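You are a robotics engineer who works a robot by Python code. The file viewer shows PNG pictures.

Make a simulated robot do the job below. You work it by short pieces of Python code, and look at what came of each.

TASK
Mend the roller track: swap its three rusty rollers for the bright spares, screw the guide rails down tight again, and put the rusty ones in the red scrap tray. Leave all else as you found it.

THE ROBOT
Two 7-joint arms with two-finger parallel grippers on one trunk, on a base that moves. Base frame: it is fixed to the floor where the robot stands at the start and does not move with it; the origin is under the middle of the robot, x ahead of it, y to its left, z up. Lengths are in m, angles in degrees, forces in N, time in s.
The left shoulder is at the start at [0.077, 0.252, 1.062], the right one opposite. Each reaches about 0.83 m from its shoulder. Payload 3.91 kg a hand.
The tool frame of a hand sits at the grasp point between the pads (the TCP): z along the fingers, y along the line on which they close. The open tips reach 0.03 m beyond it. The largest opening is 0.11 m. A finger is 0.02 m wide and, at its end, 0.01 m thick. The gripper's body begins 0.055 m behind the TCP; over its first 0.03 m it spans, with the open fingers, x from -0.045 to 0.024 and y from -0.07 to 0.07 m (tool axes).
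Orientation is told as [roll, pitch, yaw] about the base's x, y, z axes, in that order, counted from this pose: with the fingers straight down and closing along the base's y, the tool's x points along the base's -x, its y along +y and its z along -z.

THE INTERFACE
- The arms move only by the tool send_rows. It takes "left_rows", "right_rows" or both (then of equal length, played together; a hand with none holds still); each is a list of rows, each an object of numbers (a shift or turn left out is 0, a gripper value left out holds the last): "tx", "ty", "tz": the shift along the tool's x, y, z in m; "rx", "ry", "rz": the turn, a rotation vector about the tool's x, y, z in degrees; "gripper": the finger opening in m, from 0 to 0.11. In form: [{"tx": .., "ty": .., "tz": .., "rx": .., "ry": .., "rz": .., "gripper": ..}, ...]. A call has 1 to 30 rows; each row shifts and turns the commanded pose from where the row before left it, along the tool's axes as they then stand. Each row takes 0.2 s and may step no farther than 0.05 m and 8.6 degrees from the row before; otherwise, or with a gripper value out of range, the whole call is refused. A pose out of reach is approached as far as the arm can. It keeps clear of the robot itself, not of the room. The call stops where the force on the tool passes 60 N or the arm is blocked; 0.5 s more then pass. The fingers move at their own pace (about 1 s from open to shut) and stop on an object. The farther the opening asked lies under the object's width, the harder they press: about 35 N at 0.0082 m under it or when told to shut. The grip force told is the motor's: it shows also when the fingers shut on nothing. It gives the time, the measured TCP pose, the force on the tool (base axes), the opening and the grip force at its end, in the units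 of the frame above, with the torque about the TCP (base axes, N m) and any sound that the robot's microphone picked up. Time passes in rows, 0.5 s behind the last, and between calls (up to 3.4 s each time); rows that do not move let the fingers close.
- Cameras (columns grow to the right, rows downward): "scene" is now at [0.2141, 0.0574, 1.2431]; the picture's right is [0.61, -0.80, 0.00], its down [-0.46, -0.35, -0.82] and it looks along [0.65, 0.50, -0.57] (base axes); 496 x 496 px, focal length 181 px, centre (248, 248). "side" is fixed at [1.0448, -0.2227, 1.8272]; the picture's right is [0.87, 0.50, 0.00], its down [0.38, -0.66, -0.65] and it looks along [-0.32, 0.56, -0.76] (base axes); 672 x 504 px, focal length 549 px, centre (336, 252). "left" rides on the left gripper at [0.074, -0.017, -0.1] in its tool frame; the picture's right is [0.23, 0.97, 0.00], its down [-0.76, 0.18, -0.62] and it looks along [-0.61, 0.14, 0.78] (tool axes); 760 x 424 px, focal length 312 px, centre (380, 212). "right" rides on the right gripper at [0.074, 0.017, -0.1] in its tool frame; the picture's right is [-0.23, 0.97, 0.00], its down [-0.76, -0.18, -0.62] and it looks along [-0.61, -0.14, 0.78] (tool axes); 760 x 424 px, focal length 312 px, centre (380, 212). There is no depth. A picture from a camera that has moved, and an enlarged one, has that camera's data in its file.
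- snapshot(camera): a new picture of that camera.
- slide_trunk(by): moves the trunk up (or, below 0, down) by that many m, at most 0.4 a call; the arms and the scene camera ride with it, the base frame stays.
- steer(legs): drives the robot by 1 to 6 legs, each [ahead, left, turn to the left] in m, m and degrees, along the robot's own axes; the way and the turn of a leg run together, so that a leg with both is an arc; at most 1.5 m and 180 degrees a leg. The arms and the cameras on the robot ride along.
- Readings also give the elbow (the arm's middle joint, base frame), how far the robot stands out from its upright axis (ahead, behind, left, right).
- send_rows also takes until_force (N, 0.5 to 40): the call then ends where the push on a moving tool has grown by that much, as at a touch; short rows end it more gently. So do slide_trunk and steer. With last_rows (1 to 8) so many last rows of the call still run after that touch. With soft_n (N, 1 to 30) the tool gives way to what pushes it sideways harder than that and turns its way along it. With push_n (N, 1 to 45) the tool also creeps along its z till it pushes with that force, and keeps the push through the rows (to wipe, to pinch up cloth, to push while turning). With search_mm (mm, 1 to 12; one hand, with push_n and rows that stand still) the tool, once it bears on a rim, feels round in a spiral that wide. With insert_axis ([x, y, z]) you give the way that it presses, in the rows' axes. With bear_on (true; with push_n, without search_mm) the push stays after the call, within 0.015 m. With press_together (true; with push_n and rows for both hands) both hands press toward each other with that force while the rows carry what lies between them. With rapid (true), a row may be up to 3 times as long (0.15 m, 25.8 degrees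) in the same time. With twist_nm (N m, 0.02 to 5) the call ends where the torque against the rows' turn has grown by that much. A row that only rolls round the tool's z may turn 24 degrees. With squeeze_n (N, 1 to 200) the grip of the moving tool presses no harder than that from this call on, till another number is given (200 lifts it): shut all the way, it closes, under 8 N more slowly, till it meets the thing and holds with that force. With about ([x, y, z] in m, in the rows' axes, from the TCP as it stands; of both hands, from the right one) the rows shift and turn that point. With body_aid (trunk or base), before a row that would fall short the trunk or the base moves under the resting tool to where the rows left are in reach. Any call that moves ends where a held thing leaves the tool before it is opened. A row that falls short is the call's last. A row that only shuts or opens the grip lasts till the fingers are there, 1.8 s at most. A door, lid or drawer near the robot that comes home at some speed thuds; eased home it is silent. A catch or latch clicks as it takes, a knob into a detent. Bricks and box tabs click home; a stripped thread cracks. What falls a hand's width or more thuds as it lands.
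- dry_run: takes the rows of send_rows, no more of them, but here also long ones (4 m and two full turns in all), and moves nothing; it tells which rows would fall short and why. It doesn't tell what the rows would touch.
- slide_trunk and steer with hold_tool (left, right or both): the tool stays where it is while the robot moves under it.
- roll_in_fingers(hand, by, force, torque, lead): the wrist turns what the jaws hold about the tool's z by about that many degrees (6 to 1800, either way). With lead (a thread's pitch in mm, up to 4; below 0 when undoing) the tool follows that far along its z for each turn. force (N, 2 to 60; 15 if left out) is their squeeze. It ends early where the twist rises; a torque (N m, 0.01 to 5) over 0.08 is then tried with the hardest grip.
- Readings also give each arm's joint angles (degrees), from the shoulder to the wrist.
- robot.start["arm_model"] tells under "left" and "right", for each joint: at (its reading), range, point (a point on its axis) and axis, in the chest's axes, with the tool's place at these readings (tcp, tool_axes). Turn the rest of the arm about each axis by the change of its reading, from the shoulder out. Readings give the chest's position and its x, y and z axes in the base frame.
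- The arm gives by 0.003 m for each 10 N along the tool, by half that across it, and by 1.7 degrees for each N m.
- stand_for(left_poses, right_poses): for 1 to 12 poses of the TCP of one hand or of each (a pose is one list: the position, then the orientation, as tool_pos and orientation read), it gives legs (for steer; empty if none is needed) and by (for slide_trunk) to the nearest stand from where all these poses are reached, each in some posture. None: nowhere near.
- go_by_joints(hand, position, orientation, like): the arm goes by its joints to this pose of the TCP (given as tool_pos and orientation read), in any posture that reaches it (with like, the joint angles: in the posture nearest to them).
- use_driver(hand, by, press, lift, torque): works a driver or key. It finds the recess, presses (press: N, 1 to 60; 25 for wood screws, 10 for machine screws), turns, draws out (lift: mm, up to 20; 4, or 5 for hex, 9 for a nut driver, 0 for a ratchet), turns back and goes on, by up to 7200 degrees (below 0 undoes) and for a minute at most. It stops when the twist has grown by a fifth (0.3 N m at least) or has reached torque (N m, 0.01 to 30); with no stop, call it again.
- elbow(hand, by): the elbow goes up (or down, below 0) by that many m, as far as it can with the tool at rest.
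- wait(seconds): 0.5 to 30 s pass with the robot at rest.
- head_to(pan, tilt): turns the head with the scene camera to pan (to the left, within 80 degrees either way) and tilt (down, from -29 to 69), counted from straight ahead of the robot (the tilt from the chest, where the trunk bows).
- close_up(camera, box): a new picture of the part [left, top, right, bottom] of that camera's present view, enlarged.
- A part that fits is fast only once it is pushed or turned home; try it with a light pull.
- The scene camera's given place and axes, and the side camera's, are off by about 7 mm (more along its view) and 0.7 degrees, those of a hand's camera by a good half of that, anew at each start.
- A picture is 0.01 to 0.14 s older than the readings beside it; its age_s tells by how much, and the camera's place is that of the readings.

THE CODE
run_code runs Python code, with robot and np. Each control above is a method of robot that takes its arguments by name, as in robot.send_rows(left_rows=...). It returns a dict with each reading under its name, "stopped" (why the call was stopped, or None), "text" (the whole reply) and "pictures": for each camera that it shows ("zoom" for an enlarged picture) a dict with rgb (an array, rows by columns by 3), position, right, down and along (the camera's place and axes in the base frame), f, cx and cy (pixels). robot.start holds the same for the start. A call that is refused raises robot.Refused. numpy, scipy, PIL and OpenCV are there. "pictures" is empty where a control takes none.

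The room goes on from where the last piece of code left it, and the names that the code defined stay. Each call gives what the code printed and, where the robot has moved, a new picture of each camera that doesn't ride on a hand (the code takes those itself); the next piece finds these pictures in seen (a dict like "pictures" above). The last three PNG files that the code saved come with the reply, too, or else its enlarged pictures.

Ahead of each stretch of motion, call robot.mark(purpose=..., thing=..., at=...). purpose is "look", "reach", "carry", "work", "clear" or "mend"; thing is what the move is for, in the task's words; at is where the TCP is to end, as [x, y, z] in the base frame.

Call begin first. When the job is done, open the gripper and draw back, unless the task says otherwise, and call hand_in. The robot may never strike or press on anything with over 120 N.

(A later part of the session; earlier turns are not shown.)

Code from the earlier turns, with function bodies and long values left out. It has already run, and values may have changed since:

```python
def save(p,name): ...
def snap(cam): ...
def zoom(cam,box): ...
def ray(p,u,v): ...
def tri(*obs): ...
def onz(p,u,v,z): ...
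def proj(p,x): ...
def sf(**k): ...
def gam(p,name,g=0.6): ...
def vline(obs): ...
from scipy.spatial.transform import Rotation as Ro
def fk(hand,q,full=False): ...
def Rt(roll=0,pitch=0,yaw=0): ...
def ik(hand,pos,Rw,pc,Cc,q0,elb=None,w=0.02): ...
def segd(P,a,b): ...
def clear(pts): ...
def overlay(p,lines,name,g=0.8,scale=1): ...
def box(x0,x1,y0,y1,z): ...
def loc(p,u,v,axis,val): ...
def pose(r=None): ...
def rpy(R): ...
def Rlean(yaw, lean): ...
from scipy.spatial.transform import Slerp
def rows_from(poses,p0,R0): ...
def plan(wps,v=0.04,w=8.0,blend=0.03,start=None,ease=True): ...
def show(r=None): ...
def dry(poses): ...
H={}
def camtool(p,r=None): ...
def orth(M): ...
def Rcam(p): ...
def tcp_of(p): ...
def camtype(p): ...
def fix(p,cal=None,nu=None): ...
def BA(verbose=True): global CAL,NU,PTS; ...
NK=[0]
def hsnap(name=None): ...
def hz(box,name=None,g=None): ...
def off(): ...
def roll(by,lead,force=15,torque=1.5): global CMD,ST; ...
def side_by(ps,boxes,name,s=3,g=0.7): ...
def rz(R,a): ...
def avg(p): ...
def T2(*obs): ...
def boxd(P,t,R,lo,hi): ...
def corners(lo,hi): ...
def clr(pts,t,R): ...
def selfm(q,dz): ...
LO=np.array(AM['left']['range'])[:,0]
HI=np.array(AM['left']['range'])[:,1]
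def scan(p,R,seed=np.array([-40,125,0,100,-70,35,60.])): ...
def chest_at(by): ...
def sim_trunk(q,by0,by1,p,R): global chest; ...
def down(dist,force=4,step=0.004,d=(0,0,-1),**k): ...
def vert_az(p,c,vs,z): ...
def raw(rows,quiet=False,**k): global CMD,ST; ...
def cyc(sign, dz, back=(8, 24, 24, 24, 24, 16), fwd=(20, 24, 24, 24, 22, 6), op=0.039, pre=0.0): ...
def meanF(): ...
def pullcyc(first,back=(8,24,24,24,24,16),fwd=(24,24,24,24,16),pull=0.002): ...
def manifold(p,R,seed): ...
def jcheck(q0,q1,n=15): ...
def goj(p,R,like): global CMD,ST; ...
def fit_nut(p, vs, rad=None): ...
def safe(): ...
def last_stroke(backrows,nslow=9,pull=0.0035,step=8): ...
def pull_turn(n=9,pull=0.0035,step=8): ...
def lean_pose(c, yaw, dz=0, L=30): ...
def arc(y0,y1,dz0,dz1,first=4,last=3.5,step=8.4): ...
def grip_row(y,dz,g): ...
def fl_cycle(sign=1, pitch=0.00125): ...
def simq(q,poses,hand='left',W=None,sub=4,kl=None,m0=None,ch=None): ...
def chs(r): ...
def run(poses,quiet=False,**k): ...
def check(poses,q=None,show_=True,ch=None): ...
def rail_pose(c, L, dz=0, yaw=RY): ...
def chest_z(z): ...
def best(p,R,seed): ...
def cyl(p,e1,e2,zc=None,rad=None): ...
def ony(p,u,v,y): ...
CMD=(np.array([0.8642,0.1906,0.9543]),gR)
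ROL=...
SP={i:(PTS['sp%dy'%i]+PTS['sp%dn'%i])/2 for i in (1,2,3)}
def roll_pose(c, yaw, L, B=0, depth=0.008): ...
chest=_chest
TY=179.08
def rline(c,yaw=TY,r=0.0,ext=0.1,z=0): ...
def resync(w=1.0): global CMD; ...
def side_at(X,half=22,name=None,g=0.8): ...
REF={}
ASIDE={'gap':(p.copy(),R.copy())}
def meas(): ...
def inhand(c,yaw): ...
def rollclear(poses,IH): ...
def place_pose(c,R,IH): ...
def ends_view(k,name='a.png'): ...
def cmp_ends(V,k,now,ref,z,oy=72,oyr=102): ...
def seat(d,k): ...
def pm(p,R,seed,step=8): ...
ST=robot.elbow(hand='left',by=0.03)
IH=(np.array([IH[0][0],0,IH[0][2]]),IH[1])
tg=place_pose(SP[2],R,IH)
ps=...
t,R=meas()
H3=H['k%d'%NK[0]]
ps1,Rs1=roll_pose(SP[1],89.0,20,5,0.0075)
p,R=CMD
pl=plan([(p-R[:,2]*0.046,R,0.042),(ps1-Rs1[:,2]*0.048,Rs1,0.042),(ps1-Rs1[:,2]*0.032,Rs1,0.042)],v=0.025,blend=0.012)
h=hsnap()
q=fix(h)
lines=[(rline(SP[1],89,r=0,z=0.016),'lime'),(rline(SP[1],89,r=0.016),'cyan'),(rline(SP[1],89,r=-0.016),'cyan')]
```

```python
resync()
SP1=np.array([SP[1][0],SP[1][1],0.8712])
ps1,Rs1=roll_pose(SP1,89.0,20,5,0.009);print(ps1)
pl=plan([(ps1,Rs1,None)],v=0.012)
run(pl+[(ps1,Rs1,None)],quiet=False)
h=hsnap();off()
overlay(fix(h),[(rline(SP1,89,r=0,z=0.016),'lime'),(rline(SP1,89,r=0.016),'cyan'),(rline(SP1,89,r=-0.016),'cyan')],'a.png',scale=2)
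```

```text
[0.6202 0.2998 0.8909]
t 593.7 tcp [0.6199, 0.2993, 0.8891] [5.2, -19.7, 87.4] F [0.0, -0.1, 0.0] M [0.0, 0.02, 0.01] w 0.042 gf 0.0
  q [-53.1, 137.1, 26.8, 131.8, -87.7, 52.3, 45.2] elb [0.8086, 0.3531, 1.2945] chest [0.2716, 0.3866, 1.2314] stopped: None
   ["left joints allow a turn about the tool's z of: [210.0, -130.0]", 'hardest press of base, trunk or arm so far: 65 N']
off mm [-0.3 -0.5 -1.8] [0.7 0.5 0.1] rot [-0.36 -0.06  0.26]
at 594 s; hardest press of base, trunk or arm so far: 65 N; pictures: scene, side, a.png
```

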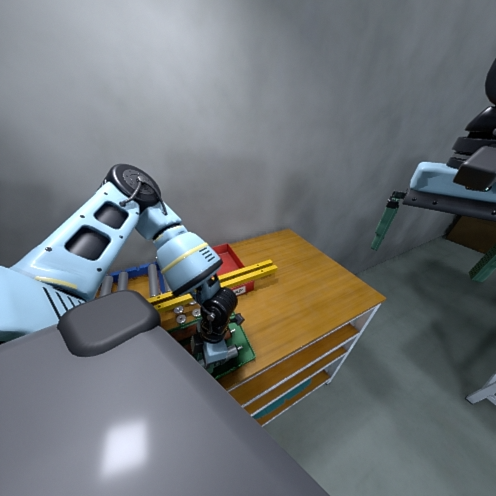

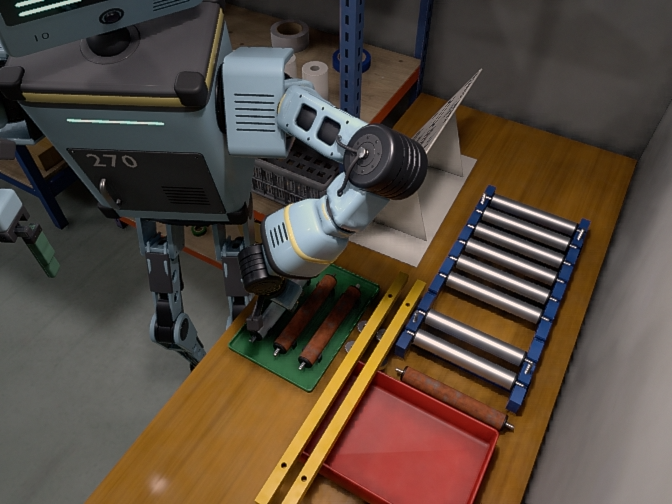

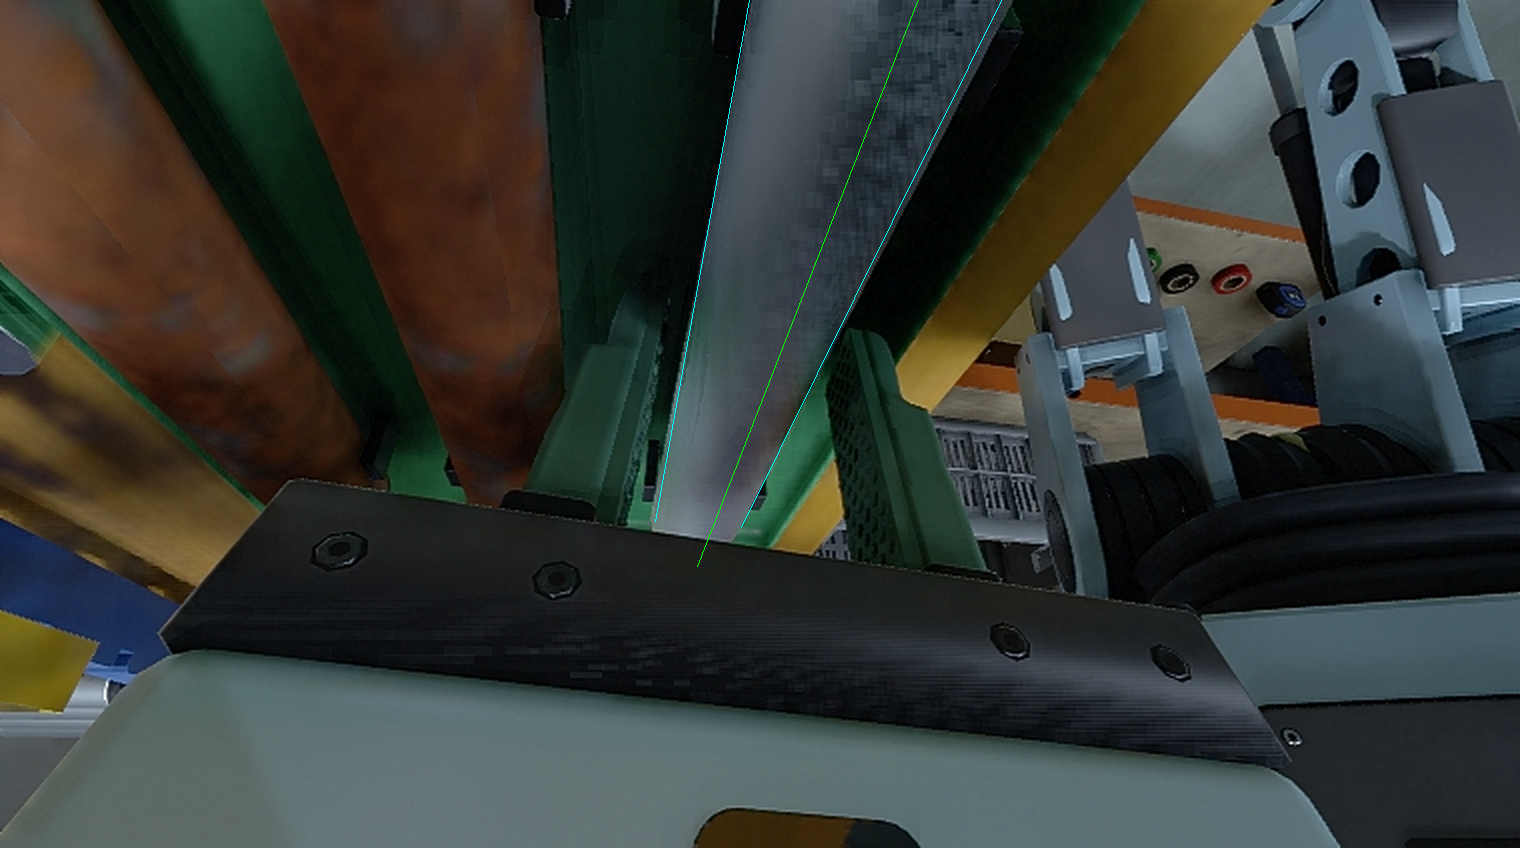

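```python
run([(ps1,Rs1,0.0)])
h=hsnap();off();Hs1=h
IH=inhand(SP1,89.0);print(IH)
IH=(np.array([IH[0][0],0,IH[0][2]]),IH[1])
side_by([H3,h],[(230,0,560,280)]*2,'a.png',2,0.6)
p,R=CMD
R3=roll_pose(ROL[3],TY,20)[1];pt=place_pose(ROL[3],R3,IH);print(pt)
sl=Slerp([0,1],Ro.from_matrix([R,R3]))
def route(mid):
    wps=[(p+[0.004,0,0.05],R,None)]+[(np.array(a),sl(s).as_matrix(),None) for a,s in mid]+[(pt+[0,0,0.065],R3,None),(pt+[0,0,0.022],R3,None)]
    return plan(wps,v=0.036)
for mid in [ [((0.72,0.31,0.995),0.08),((0.90,0.37,1.0),0.6)], [((0.72,0.29,0.995),0.1),((0.92,0.30,1.0),0.7)], [((0.72,0.28,0.995),0.0),((0.95,0.30,1.0),0.4)], [((0.72,0.31,0.995),0.3),((0.88,0.36,1.0),0.9)]]:
    pl=route(mid);check(pl);print(rollclear(pl,IH))
```

```text
t 594.3 tcp [0.62, 0.2993, 0.8893] [5.2, -19.7, 87.4] F [0.9, 0.3, -0.2] M [-0.01, -0.01, 0.01] w 0.0311 gf 35.2
  q [-53.1, 137.0, 26.8, 131.8, -87.7, 52.3, 45.1] elb [0.807, 0.3499, 1.2955] chest [0.2717, 0.3866, 1.2314] stopped: None
   ["left joints allow a turn about the tool's z of: [210.0, -130.0]", 'hardest press of base, trunk or arm so far: 65 N']
off mm [-0.2 -0.5 -1.6] [0.7 0.5 0.3] rot [-0.37 -0.06  0.24]
(array([-0.0003,  0.0003,  0.0204]), array([-0.9415, -0.0032,  0.3369]))
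[1.0128 0.4561 0.9141]
n 18 clear [0.032 0.172 0.202 0.045] at [17  8 17 16] ens [0.007, 0.02, 0.01] err 0.0 q [ 12.  88. -16.  61. -71.  89.  32.] elb [0.819 0.597 1.205] margin J4 9
0.07925284296406976
n 19 clear [0.029 0.215 0.202 0.045] at [18 14 18 17] ens [0.017, 0.029, 0.029] err 0.0 q [  9.  87. -12.  61. -72.  90.  32.] elb [0.818 0.597 1.202] margin J4 9
0.10210979458282558
n 21 clear [0.002 0.22  0.197 0.045] at [20  0 18 19] ens [0.022, 0.03, 0.031] err 0.0 q [  4.  81.   4.  61. -83.  96.  33.] elb [0.813 0.602 1.173] margin J4 9
0.1020432691503434
n 19 clear [0.033 0.164 0.2   0.045] at [18 11 13 17] ens [-0.011, 0.008, -0.007] err 0.0 q [ 16.  88. -20.  61. -71.  89.  32.] elb [0.819 0.596 1.206] margin J4 9
0.10210337077631658
at 594 s; hardest press of base, trunk or arm so far: 65 N; pictures: scene, side, a.png
```

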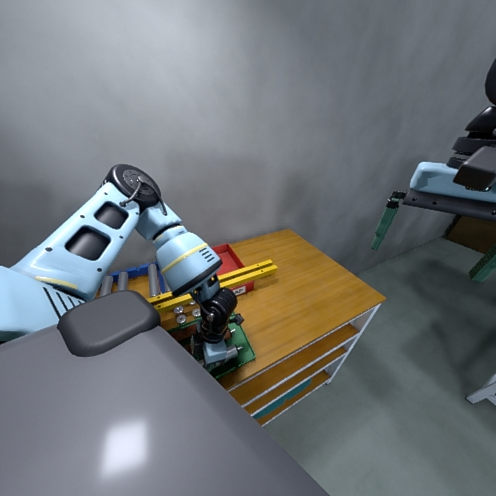

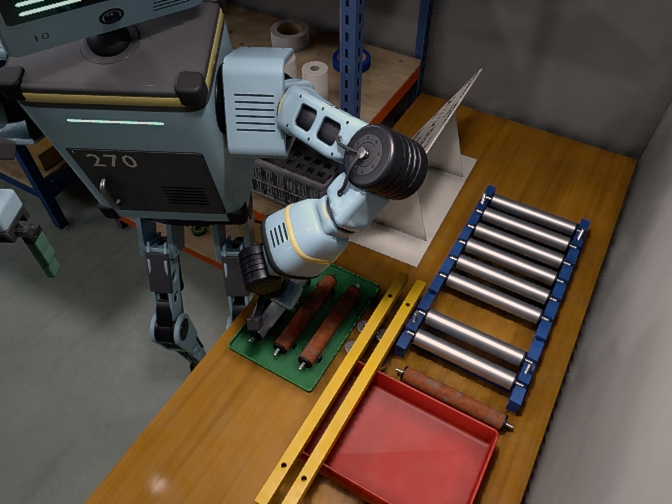

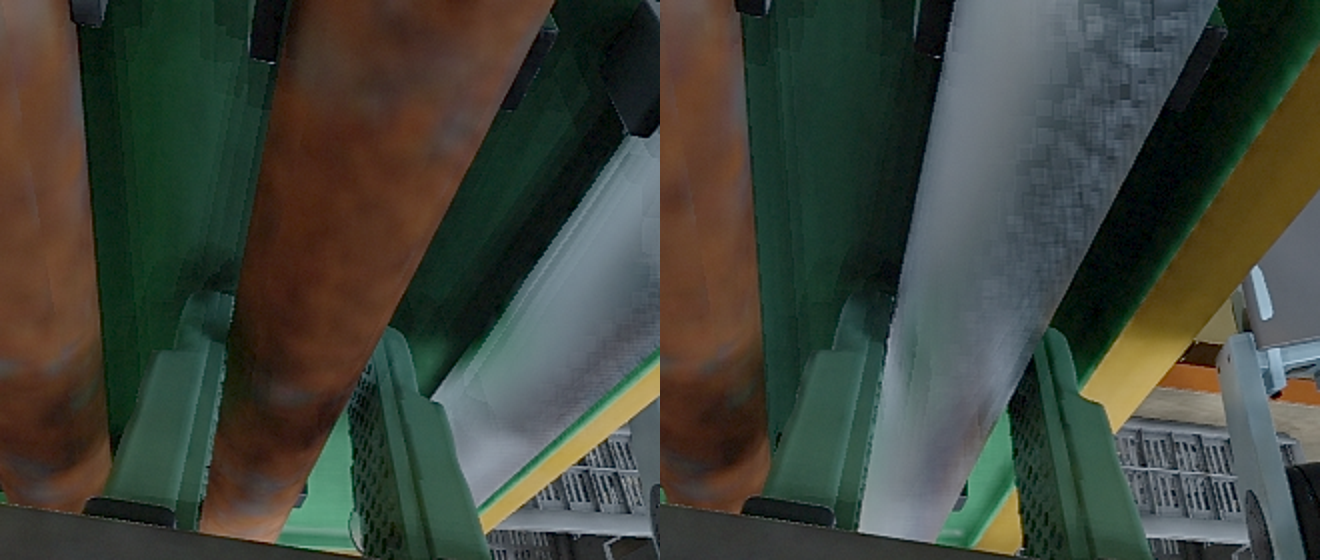

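```python
def jpath(q0,q1,IH=None,half=0.118,n=15):
    pw,Cw=chest();out=[]
    for s in np.linspace(0,1,n):
        q=np.array(q0)*(1-s)+np.array(q1)*s;t,R,pts,_=fk('left',q,True);P=Cw@t+pw;R=Cw@R
        c=clr((Cw@pts.T).T+pw,P,R)
        if IH is not None:
            m=P+R@IH[0];u=R@IH[1];print(P.round(3),(m-half*u).round(3),(m+half*u).round(3),c.round(3))
        else: print(P.round(3),np.round(rpy(R)),c.round(3))
pa=np.array([0.70,0.305,0.995])
pl=plan([(p+[0.003,0,0.055],R,None),(pa,sl(0.1).as_matrix(),None)],v=0.03)
qa=check(pl)
qb,e,_=ik('left',pt+[0,0,0.075],R3,*chest(),np.array([-32,116,-21,58,-17,76,9.]));print(qb.round(),e)
jpath(qa,qb,IH)
# alternative: rows + elbow
pl=route([((0.72,0.31,0.995),0.08),((0.90,0.37,1.0),0.6)])
o=simq(ST['left_joint angles'],pl)
for (qq,pts,e),P in zip(o,pl): print(qq.round(),pts[3].round(3),P[0].round(3))
```

```text
n 7 clear [0.139 0.208 0.227 0.414] at [6 6 6 6] ens [0.13, 0.121, 0.119] err 0.0 q [-25. 119.  20. 130. -72.  72.  29.] elb [0.823 0.484 1.336] margin J4 8
[-21. 120. -32.  64. -17.  72.  11.] 1.3374324822441604e-06
[0.7   0.305 0.995] [0.713 0.195 0.975] [0.681 0.429 0.977] [0.139 0.208 0.227 0.414]
[0.717 0.31  0.988] [0.742 0.203 0.961] [0.685 0.432 0.977] [0.136 0.203 0.227 0.385]
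[0.735 0.315 0.981] [0.77  0.213 0.949] [0.69  0.433 0.977] [0.132 0.198 0.226 0.356]
[0.754 0.322 0.975] [0.799 0.226 0.938] [0.695 0.434 0.976] [0.128 0.193 0.226 0.327]
[0.773 0.329 0.97 ] [0.828 0.24  0.929] [0.703 0.434 0.975] [0.125 0.19  0.226 0.297]
[0.794 0.337 0.965] [0.858 0.255 0.922] [0.712 0.434 0.974] [0.122 0.187 0.226 0.268]
[0.815 0.346 0.961] [0.888 0.273 0.917] [0.724 0.433 0.972] [0.12  0.185 0.226 0.239]
[0.837 0.356 0.958] [0.918 0.292 0.913] [0.737 0.433 0.97 ] [0.118 0.184 0.226 0.211]
[0.861 0.367 0.957] [0.948 0.312 0.912] [0.753 0.433 0.968] [0.117 0.185 0.226 0.184]
[0.885 0.379 0.957] [0.978 0.334 0.914] [0.771 0.434 0.966] [0.117 0.187 0.225 0.157]
[0.91  0.393 0.959] [1.008 0.356 0.919] [0.791 0.436 0.965] [0.118 0.19  0.225 0.132]
[0.935 0.407 0.963] [1.038 0.38  0.926] [0.813 0.44  0.964] [0.12  0.194 0.225 0.107]
[0.961 0.423 0.969] [1.067 0.404 0.937] [0.836 0.444 0.965] [0.123 0.2   0.225 0.085]
[0.987 0.439 0.978] [1.096 0.429 0.952] [0.861 0.451 0.967] [0.127 0.208 0.224 0.064]
[1.013 0.456 0.989] [1.123 0.454 0.969] [0.888 0.459 0.971] [0.133 0.218 0.224 0.045]
[-50. 136.  27. 133. -85.  54.  44.] [0.809 0.36  1.306] [0.621 0.3   0.907]
[-44. 133.  27. 135. -81.  58.  41.] [0.812 0.382 1.325] [0.627 0.3   0.935]
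[-37. 128.  24. 134. -78.  62.  35.] [0.818 0.421 1.334] [0.653 0.303 0.957]
[-31. 122.  21. 132. -75.  68.  30.] [0.823 0.459 1.335] [0.684 0.306 0.975]
[-24. 117.  17. 129. -74.  73.  25.] [0.824 0.493 1.331] [0.715 0.31  0.99 ]
[-19. 112.  13. 125. -73.  78.  24.] [0.825 0.523 1.319] [0.745 0.318 0.996]
[-12. 107.   8. 120. -73.  82.  25.] [0.825 0.549 1.303] [0.774 0.328 0.997]
[ -5. 103.   2. 115. -74.  85.  26.] [0.823 0.57  1.285] [0.804 0.338 0.997]
[  4. 100.  -6. 110. -73.  88.  27.] [0.82  0.583 1.276] [0.834 0.348 0.998]
[  8. 101. -12. 103. -71.  87.  27.] [0.818 0.587 1.28 ] [0.864 0.358 0.999]
[ 10. 102. -15.  97. -68.  86.  27.] [0.817 0.589 1.282] [0.893 0.369 0.999]
[ 12. 102. -19.  91. -66.  85.  27.] [0.816 0.591 1.284] [0.919 0.385 0.996]
[ 13. 102. -23.  85. -63.  84.  28.] [0.816 0.593 1.285] [0.943 0.403 0.992]
[ 13. 102. -25.  79. -61.  84.  28.] [0.816 0.594 1.279] [0.968 0.422 0.987]
[ 13. 100. -25.  71. -60.  85.  29.] [0.818 0.595 1.268] [0.992 0.44  0.983]
[ 11.  96. -21.  64. -62.  87.  31.] [0.82  0.595 1.246] [1.011 0.455 0.971]
[ 11.  90. -17.  62. -68.  88.  32.] [0.82  0.597 1.217] [1.013 0.456 0.947]
[ 12.  88. -16.  61. -71.  89.  32.] [0.819 0.597 1.205] [1.013 0.456 0.936]
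at 594 s; hardest press of base, trunk or arm so far: 65 N; pictures: none, as the robot has not moved
```

```python
robot.mark(purpose='carry',thing='last bright spare roller',at=[float(a) for a in pt])
wps=[(p+[0.003,0,0.05],R,None),(np.array([0.715,0.31,0.997]),sl(0.08).as_matrix(),None),(np.array([0.89,0.365,1.0]),sl(0.58).as_matrix(),None)]
pl=plan(wps,v=0.036)
pl=[(p+[0,0,0.004],R,None)]+plan(wps,v=0.036,start=(p+[0,0,0.004],R))
q=check(pl)
for P,R_,_ in pl:
    c=P+R_@IH[0];u=R_@IH[1];print(P.round(3),(c-0.118*u).round(3),(c+0.118*u).round(3))
run(pl);print(safe())
pm(*CMD,ST['left_joint angles'],6)
```

```text
n 13 clear [0.072 0.173 0.204 0.174] at [ 9  9 12 12] ens [0.022, 0.032, 0.032] err 0.0 q [  9. 101. -13.  97. -69.  87.  28.] elb [0.818 0.589 1.279] margin J4 8
[0.62  0.3   0.895] [0.616 0.189 0.875] [0.621 0.425 0.876]
[0.621 0.3   0.91 ] [0.617 0.189 0.891] [0.622 0.425 0.892]
[0.627 0.3   0.938] [0.623 0.19  0.919] [0.628 0.426 0.92 ]
[0.654 0.303 0.959] [0.654 0.192 0.94 ] [0.649 0.428 0.941]
[0.683 0.306 0.977] [0.688 0.196 0.957] [0.674 0.431 0.959]
[0.713 0.311 0.992] [0.723 0.201 0.972] [0.699 0.436 0.975]
[0.742 0.319 0.997] [0.766 0.21  0.977] [0.713 0.44  0.98 ]
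[0.772 0.328 0.998] [0.809 0.224 0.977] [0.726 0.445 0.981]
[0.801 0.337 0.998] [0.852 0.239 0.977] [0.741 0.447 0.982]
[0.831 0.346 0.999] [0.895 0.256 0.977] [0.757 0.448 0.983]
[0.86  0.356 0.999] [0.936 0.275 0.978] [0.773 0.446 0.983]
[0.881 0.362 1.   ] [0.964 0.289 0.978] [0.786 0.444 0.984]
[0.89  0.365 1.   ] [0.975 0.295 0.978] [0.792 0.443 0.984]
t 597.4 tcp [0.8908, 0.3662, 0.999] [2.2, -20.8, 140.4] F [0.7, -0.5, -2.5] M [-0.05, -0.05, -0.03] w 0.031 gf 35.4
  q [12.9, 100.3, -15.9, 97.6, -69.6, 87.7, 27.8] elb [0.8153, 0.5923, 1.2762] chest [0.2715, 0.3846, 1.2303] stopped: None
   ["left joints allow a turn about the tool's z of: [200.0, -180.0]", 'hardest press of base, trunk or arm so far: 65 N']
[0.0762 0.1782 0.205  0.1736]
[ 156.   93. -146.   98.  -81.  102.   32.] [0.815 0.604 1.207] [0.033 0.179 0.2   0.174] 1
[ 143.   93. -134.   98.  -80.  101.   32.] [0.815 0.604 1.212] [0.038 0.179 0.2   0.174] 13
[ 131.   92. -123.   98.  -79.  100.   31.] [0.816 0.604 1.216] [0.042 0.179 0.2   0.174] 15
[ 119.   92. -111.   98.  -79.   99.   31.] [0.816 0.603 1.218] [0.044 0.179 0.2   0.174] 16
[106.  92. -99.  98. -78.  99.  31.] [0.816 0.603 1.221] [0.046 0.179 0.2   0.174] 16
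[ 94.  92. -87.  98. -78.  99.  31.] [0.816 0.603 1.223] [0.048 0.179 0.2   0.174] 16
[ 82.  92. -75.  98. -78.  98.  31.] [0.816 0.603 1.225] [0.05  0.179 0.201 0.174] 17
[ 69.  92. -63.  98. -77.  98.  31.] [0.816 0.602 1.227] [0.052 0.179 0.201 0.174] 17
[ 57.  92. -51.  98. -77.  97.  31.] [0.817 0.602 1.23 ] [0.053 0.179 0.201 0.174] 18
[ 44.  93. -39.  98. -76.  96.  31.] [0.817 0.601 1.234] [0.055 0.179 0.201 0.174] 19
[ 32.  94. -28.  98. -75.  95.  30.] [0.817 0.599 1.242] [0.059 0.179 0.202 0.174] 20
[ 19.  97. -18.  98. -72.  91.  29.] [0.817 0.595 1.258] [0.068 0.179 0.203 0.174] 24
[  8. 104. -14.  98. -66.  84.  27.] [0.817 0.581 1.294] [0.088 0.179 0.208 0.174] 31
[  0. 113. -16.  98. -57.  76.  22.] [0.813 0.557 1.334] [0.112 0.179 0.215 0.174] 34
[ -5. 121. -19.  98. -48.  68.  16.] [0.805 0.525 1.367] [0.134 0.179 0.222 0.174] 26
[-11. 129. -23.  98. -38.  62.   9.] [0.796 0.49  1.392] [0.152 0.179 0.228 0.174] 18
[-15. 136. -27.  98. -27.  58.   1.] [0.786 0.453 1.408] [0.165 0.179 0.229 0.174] 11
[-20. 142. -31.  98. -16.  55.  -8.] [0.774 0.417 1.417] [0.175 0.179 0.229 0.174] 5
at 597 s; hardest press of base, trunk or arm so far: 65 N; pictures: scene, side
```

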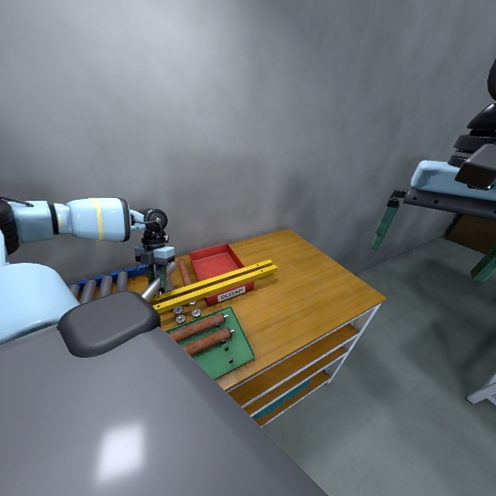

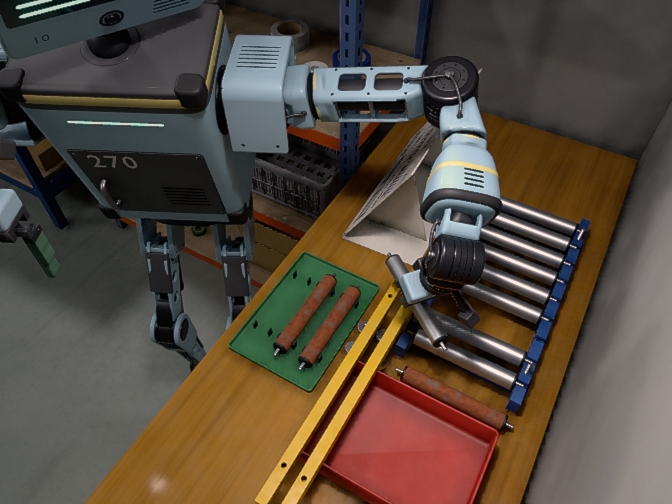

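```python
ST=robot.elbow(hand='left',by=0.10);show();print(safe())
pl=plan([(pt+[0,0,0.07],R3,None),(pt+[0,0,0.022],R3,None)],v=0.034)
q=check(pl)
o=simq(ST['left_joint angles'],pl);cm=min(clr(pts,P[0],P[1])[0] for (qq,pts,e),P in zip(o,pl))
if cm>0.07:
    run(pl);print(safe())
    h=hsnap();off()
    V=ends_view(3)
    side_by(REF[3],[(186,72,486,372)]*2,'b.png',2)
    side_by([Hs1,h],[(230,0,560,280)]*2,'c.png',2,0.6)
```

```text
t 598.8 tcp [0.8907, 0.3662, 0.9992] [2.2, -20.9, 140.3] F [-0.5, 1.1, -2.4] M [-0.03, -0.02, 0.0] w 0.031 gf 35.0
  q [-6.1, 122.8, -20.1, 97.8, -46.0, 66.6, 14.3] elb [0.8027, 0.517, 1.373] chest [0.2719, 0.3855, 1.2292] stopped: None
   ['hardest press of base, trunk or arm so far: 65 N']
[0.1371 0.1782 0.2227 0.1737]
n 8 clear [0.092 0.178 0.217 0.045] at [7 0 5 6] ens [0.092, 0.091, 0.081] err 0.0 q [-23. 107. -14.  61. -37.  73.  20.] elb [0.83  0.545 1.275] margin J2 25
t 600.7 tcp [1.0151, 0.4559, 0.9324] [0.3, -20.0, 179.1] F [-0.5, -0.1, -3.1] M [-0.03, -0.01, 0.01] w 0.031 gf 34.7
  q [-24.8, 106.0, -11.2, 60.0, -37.6, 73.8, 19.9] elb [0.8314, 0.5435, 1.2723] chest [0.2715, 0.3854, 1.2292] stopped: None
   ["left joints allow a turn about the tool's z of: [200.0, -190.0]", 'hardest press of base, trunk or arm so far: 65 N']
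[0.0875 0.2265 0.2182 0.0429]
off mm [ 2.3 -0.2 -3.7] [ 2.2 -0.9 -1.8] rot [-0.13 -0.03 -0.06]
at 601 s; hardest press of base, trunk or arm so far: 65 N; pictures: scene, side, a.png, b.png, c.png
```

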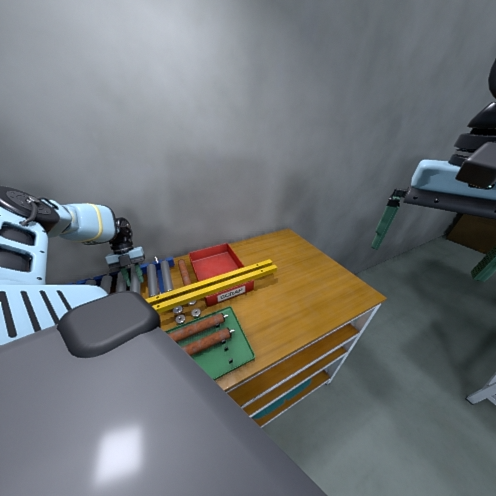

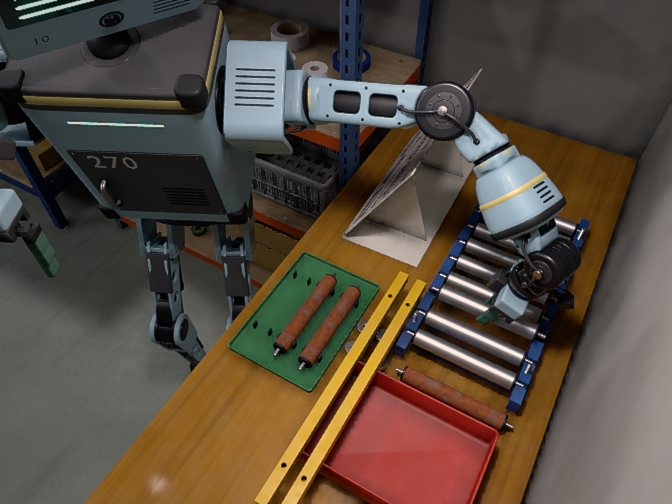

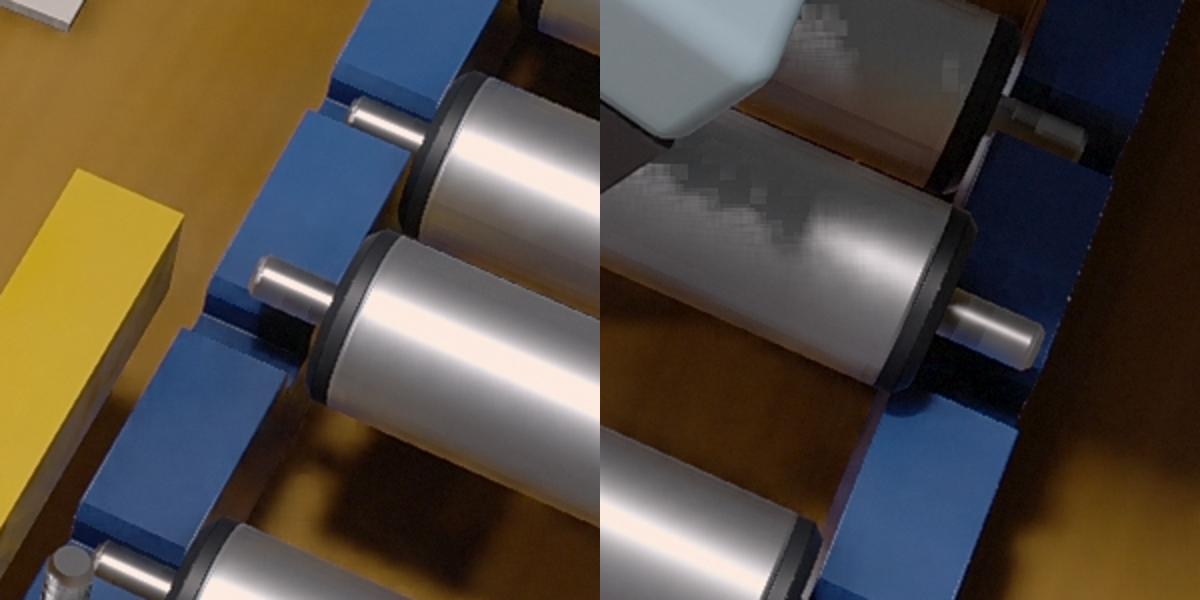

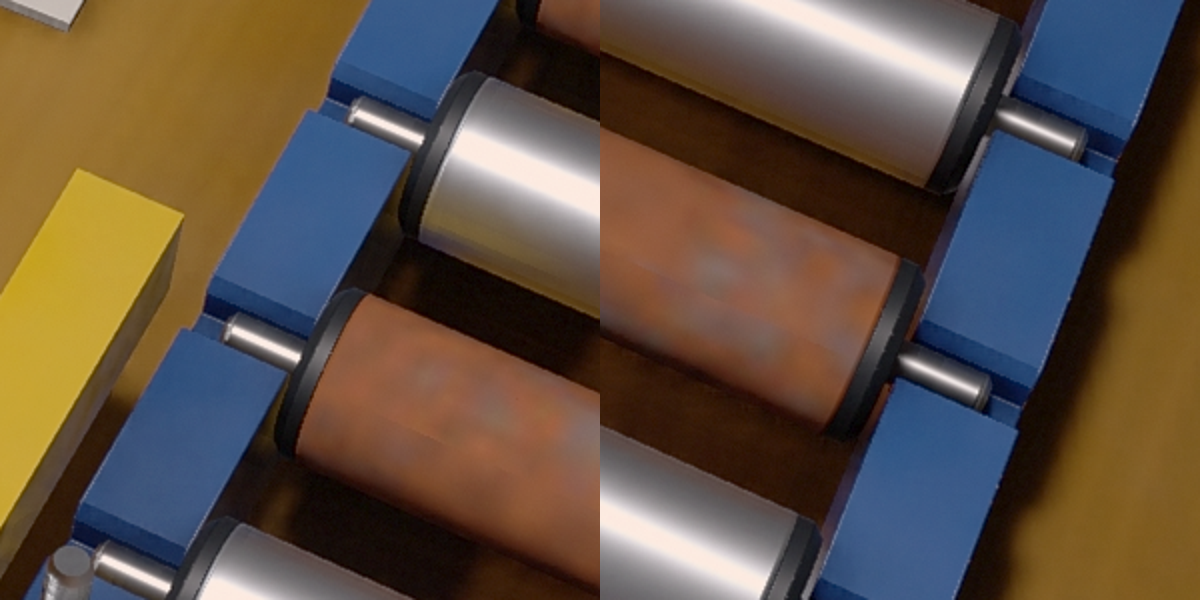

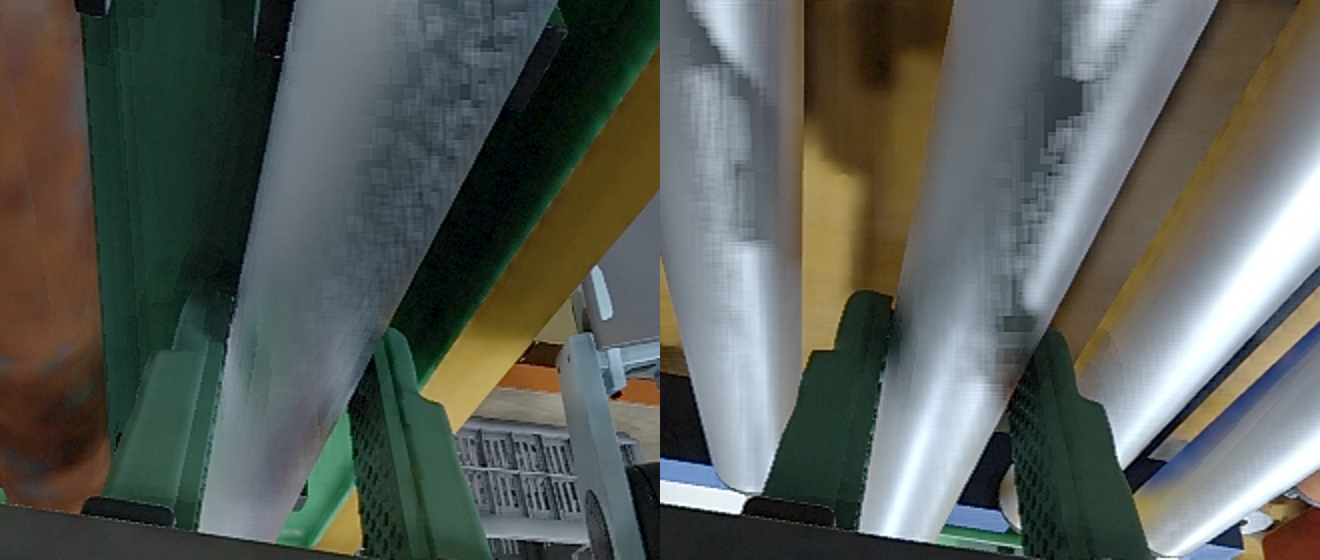

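```python
t,R=meas();c=t+R@IH[0];print(c,c-ROL[3],R@IH[1])
d1=cmp_ends(V,3,[(257,276),(1035,347)],[(229,330),(983,395)],c[2],72,72)
d2=cmp_ends(V,3,[(385,230),(955,207)],[(353,288),(905,258)],c[2],72,72)
d3=cmp_ends(V,3,[(318,402),(893,392)],[(287,459),(843,438)],c[2],72,72)
```

```text
[1.0078 0.4556 0.9142] [ 0.0023 -0.0006  0.0192] [-0.9998  0.0187  0.0052]
[0.8913 0.4567 0.9142] [0.8883 0.4578 0.895 ] [ 3.  -1.2]
[1.1264 0.4535 0.9142] [1.1231 0.4547 0.895 ] [ 3.2 -1.2]
[0.9069 0.4765 0.9142] [0.9038 0.4767 0.895 ] [ 3.1 -0.2]
[1.1078 0.4734 0.9142] [1.1047 0.4743 0.895 ] [ 3.2 -0.9]
[0.9106 0.4372 0.9142] [0.9077 0.4374 0.895 ] [ 2.9 -0.2]
[1.1088 0.4343 0.9142] [1.1055 0.4358 0.895 ] [ 3.3 -1.5]
at 601 s; hardest press of base, trunk or arm so far: 65 N; pictures: none, as the robot has not moved
```

```python
d=(d1+d2+d3)/3;m=d.mean(0);dy=np.degrees((d[1,1]-d[0,1])/0.21);print(m,dy)
p,R=CMD;R=rz(R,-0.7*dy);p=p+[-m[0]-0.0004,-m[1],0]
ps=[(p+[0,0,-0.0005],R,None)]+[(p+[0,0,-z],R,None) for z in np.arange(0.003,0.0225,0.003)]
run(ps,until_force=5)
h=hsnap();off();t,R=meas();print(t+R@IH[0]-ROL[3])
V=ends_view(3)
```

```text
[ 0.0031 -0.0009] -0.17874372827784277
t 602.3 tcp [1.0107, 0.4554, 0.9282] [0.3, -20.4, 179.1] F [0.1, -0.4, -2.8] M [-0.03, -0.04, 0.0] w 0.0309 gf 35.1
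  q [-24.1, 105.5, -12.0, 61.1, -37.9, 73.1, 20.3] elb [0.8302, 0.5465, 1.2675] chest [0.2719, 0.3851, 1.2292] stopped: stopped in row 5 (left hand): the force on the tool changed by as much as was asked; the commanded pose now lies on the row's line, as far along as the tool got
   ["left joints allow a turn about the tool's z of: [200.0, -190.0]", 'hardest press of base, trunk or arm so far: 65 N', "stopped in row 5 (left hand): the force on the tool changed by as much as was asked; the commanded pose now lies on the row's line, as far along as the tool got"]
off mm [0. 0. 0.] [-0.6  1.7  0. ] rot [ 0.12 -0.11 -0.12]
[-0.0025  0.      0.0142]
at 602 s; hardest press of base, trunk or arm so far: 65 N; pictures: scene, side, a.png
```

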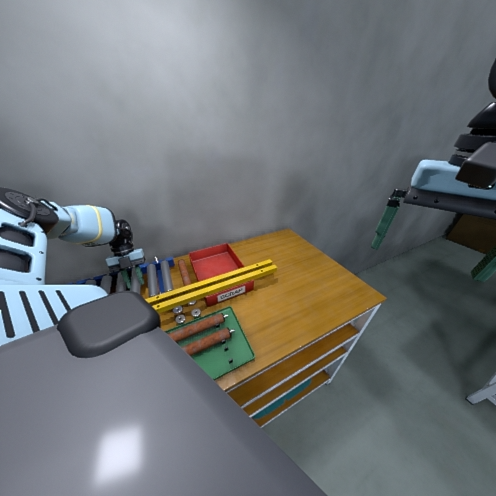

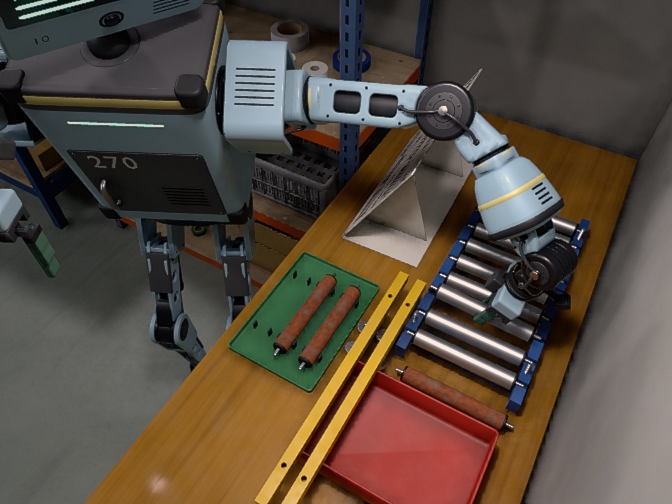

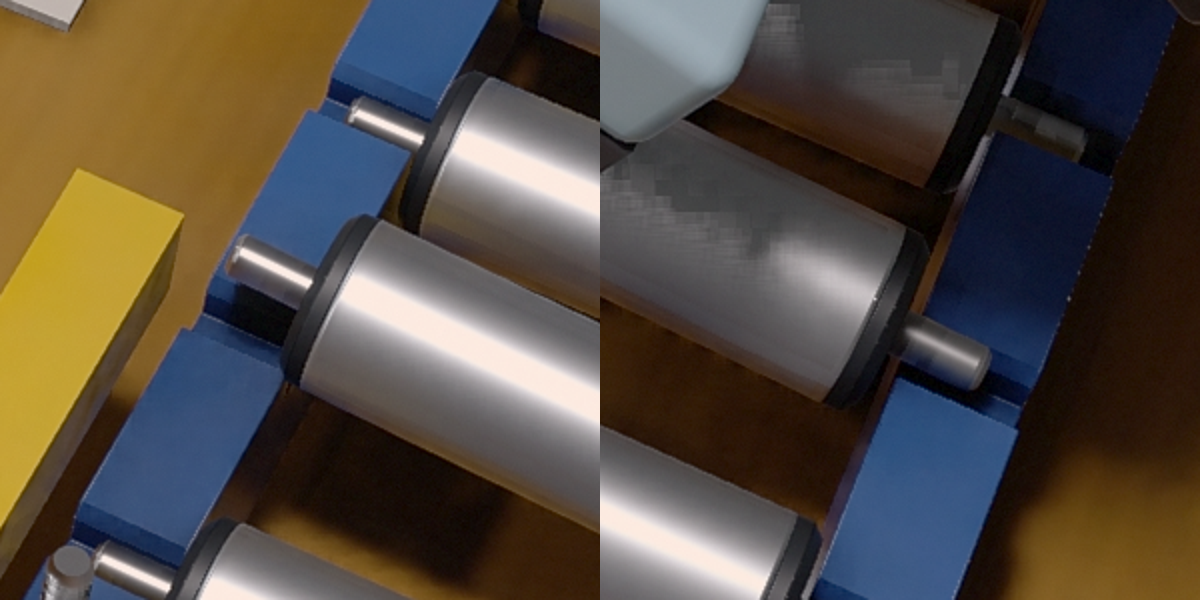

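```python
def ends3(V,k,now,ref,dy=0.0):
    o=[]
    for i in (0,1):
        b=onz(fix(REF[k][i]),186+(ref[i][0]-600*i)/2,72+ref[i][1]/2,0.895)
        a=ony(V[i],186+(now[i][0]-600*i)/2,72+now[i][1]/2,b[1]+dy);o.append(a-b);print(((a-b)*1000).round(1))
    return np.array(o)
ends3(V,3,[(234,256),(982,369)],[(229,330),(983,395)])
ends3(V,3,[(366,213),(908,227)],[(353,288),(905,258)])
ends3(V,3,[(291,385),(845,408)],[(287,459),(843,438)])
side_by([Hs1,h],[(230,0,560,280)]*2,'c.png',2,0.6)
```

```text
[-1.9  0.  20.4]
[-2.   0.   6.5]
[-0.9  0.  21.3]
[-1.8  0.   8.2]
[-2.2  0.  20.3]
[-1.8  0.   7.9]
at 602 s; hardest press of base, trunk or arm so far: 65 N; pictures: c.png
```

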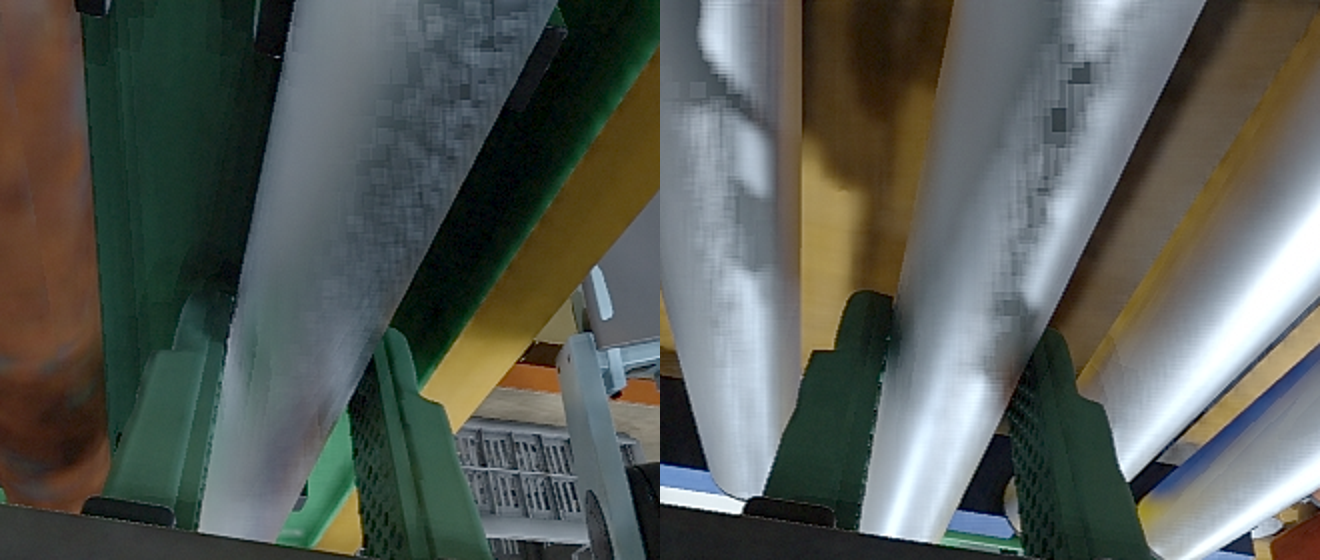

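```python
resync()
p,R=CMD;c=p+R@IH[0]
Ry=lambda a:Ro.from_euler('y',a,degrees=True).as_matrix()
R2=Ry(-3.3)@R
robot.mark(purpose='mend',thing='last bright spare roller',at=[float(a) for a in c+[0.0018,0,-0.014]-R2@IH[0]])
ps=[(c+[0.0018,0,0.0005]-R@IH[0],R,None),(c+[0.0018,0,0.0]-Ry(-1.7)@R@IH[0],Ry(-1.7)@R,None),(c+[0.0018,0,-0.001]-R2@IH[0],R2,None)]
run(ps)
h=hsnap();off();t,R=meas();print(t+R@IH[0]-ROL[3])
V=ends_view(3)
```

```text
t 603.1 tcp [1.0107, 0.4573, 0.928] [-0.1, -16.9, 179.2] F [-0.7, 0.4, -1.7] M [-0.01, -0.03, -0.01] w 0.0309 gf 34.6
  q [-16.0, 106.8, -20.4, 66.2, -39.3, 67.7, 22.3] elb [0.8274, 0.5532, 1.2835] chest [0.2718, 0.3852, 1.2292] stopped: None
   ["left joints allow a turn about the tool's z of: [200.0, -190.0]", 'hardest press of base, trunk or arm so far: 65 N']
off mm [-0.4  1.1  0.4] [-1.7  1.1  2. ] rot [ 0.2  -0.33 -0.07]
[-0.0016  0.0012  0.0144]
at 603 s; hardest press of base, trunk or arm so far: 65 N; pictures: scene, side, a.png
```

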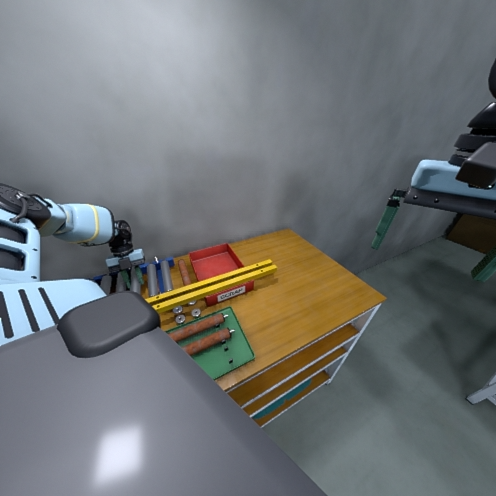

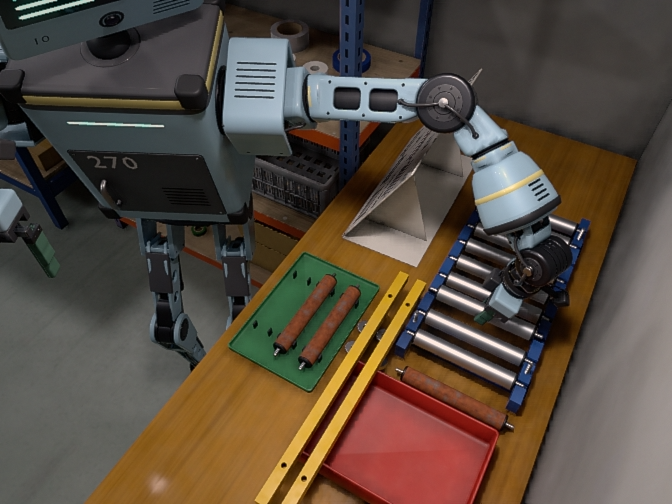

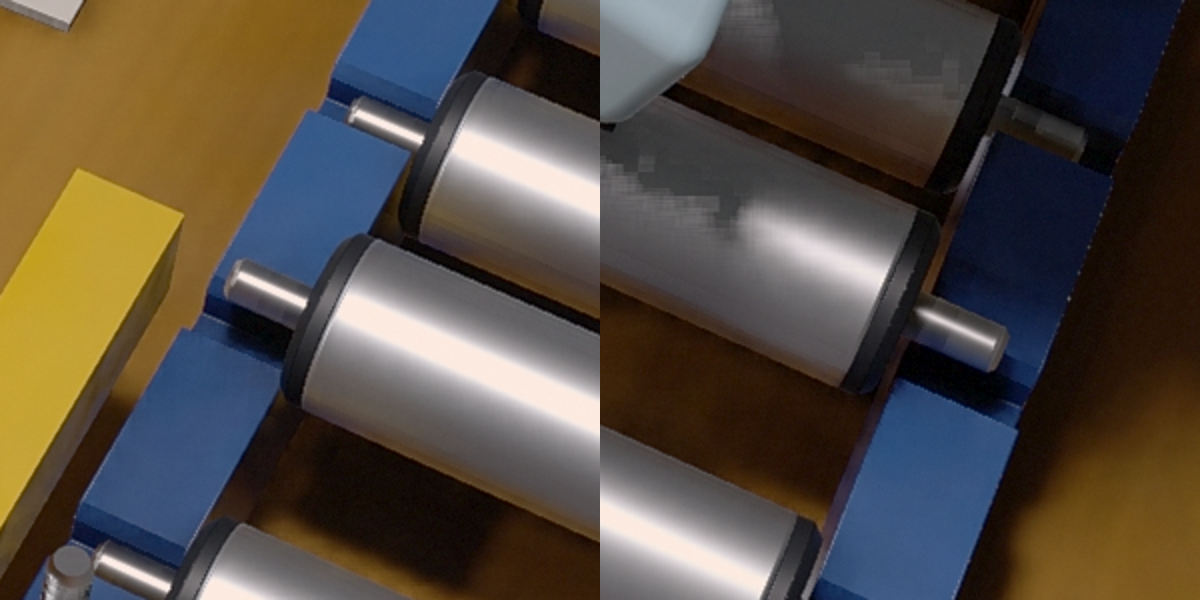

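```python
ends3(V,3,[(231,279),(999,350)],[(229,330),(983,395)])
ends3(V,3,[(362,233),(922,209)],[(353,288),(905,258)])
ends3(V,3,[(292,407),(860,394)],[(287,459),(843,438)])
z=(t+R@IH[0])[2]
d1=cmp_ends(V,3,[(231,279),(999,350)],[(229,330),(983,395)],z,72,72)
d2=cmp_ends(V,3,[(362,233),(922,209)],[(353,288),(905,258)],z,72,72)
```

```text
[-1.6  0.  14. ]
[-1.1  0.  13.1]
[-0.7  0.  15.6]
[-1.1  0.  14.1]
[-1.2  0.  14.6]
[-0.8  0.  13.1]
[0.8868 0.4575 0.9094] [0.8883 0.4578 0.895 ] [-1.5 -0.3]
[1.1219 0.4538 0.9094] [1.1231 0.4547 0.895 ] [-1.2 -1. ]
[0.9029 0.4777 0.9094] [0.9038 0.4767 0.895 ] [-0.9  1. ]
[1.1035 0.4741 0.9094] [1.1047 0.4743 0.895 ] [-1.1 -0.2]
at 603 s; hardest press of base, trunk or arm so far: 65 N; pictures: none, as the robot has not moved
```

```python
p,R=CMD;p=p+[0.0007,0,0]
robot.mark(purpose='carry',thing='last bright spare roller',at=[float(a) for a in p+[0,0,-0.013]])
ps=[(p+[0,0,-z],R,None) for z in np.arange(0.002,0.0185,0.0027)]
run(ps,until_force=6)
h=hsnap();off();t,R=meas();print(t+R@IH[0]-ROL[3])
V=ends_view(3)
```

```text
t 605.1 tcp [1.0108, 0.4566, 0.9145] [0.0, -16.9, 179.2] F [-0.2, -0.2, -0.1] M [0.03, 0.19, 0.0] w 0.0309 gf 34.9
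  q [-21.2, 105.2, -15.1, 64.7, -40.3, 67.5, 22.4] elb [0.8276, 0.552, 1.2696] chest [0.2717, 0.3851, 1.2291] stopped: stopped in row 7 (left hand): the force on the tool changed by as much as was asked; the commanded pose now lies on the row's line, as far along as the tool got
   ["left joints allow a turn about the tool's z of: [200.0, -190.0]", 'hardest press of base, trunk or arm so far: 65 N', "stopped in row 7 (left hand): the force on the tool changed by as much as was asked; the commanded pose now lies on the row's line, as far along as the tool got"]
off mm [0. 0. 0.] [-1.1 -0.2  1.1] rot [ 0.1  -0.1  -0.07]
[-0.0015  0.0004  0.0006]
at 605 s; hardest press of base, trunk or arm so far: 65 N; pictures: scene, side, a.png
```

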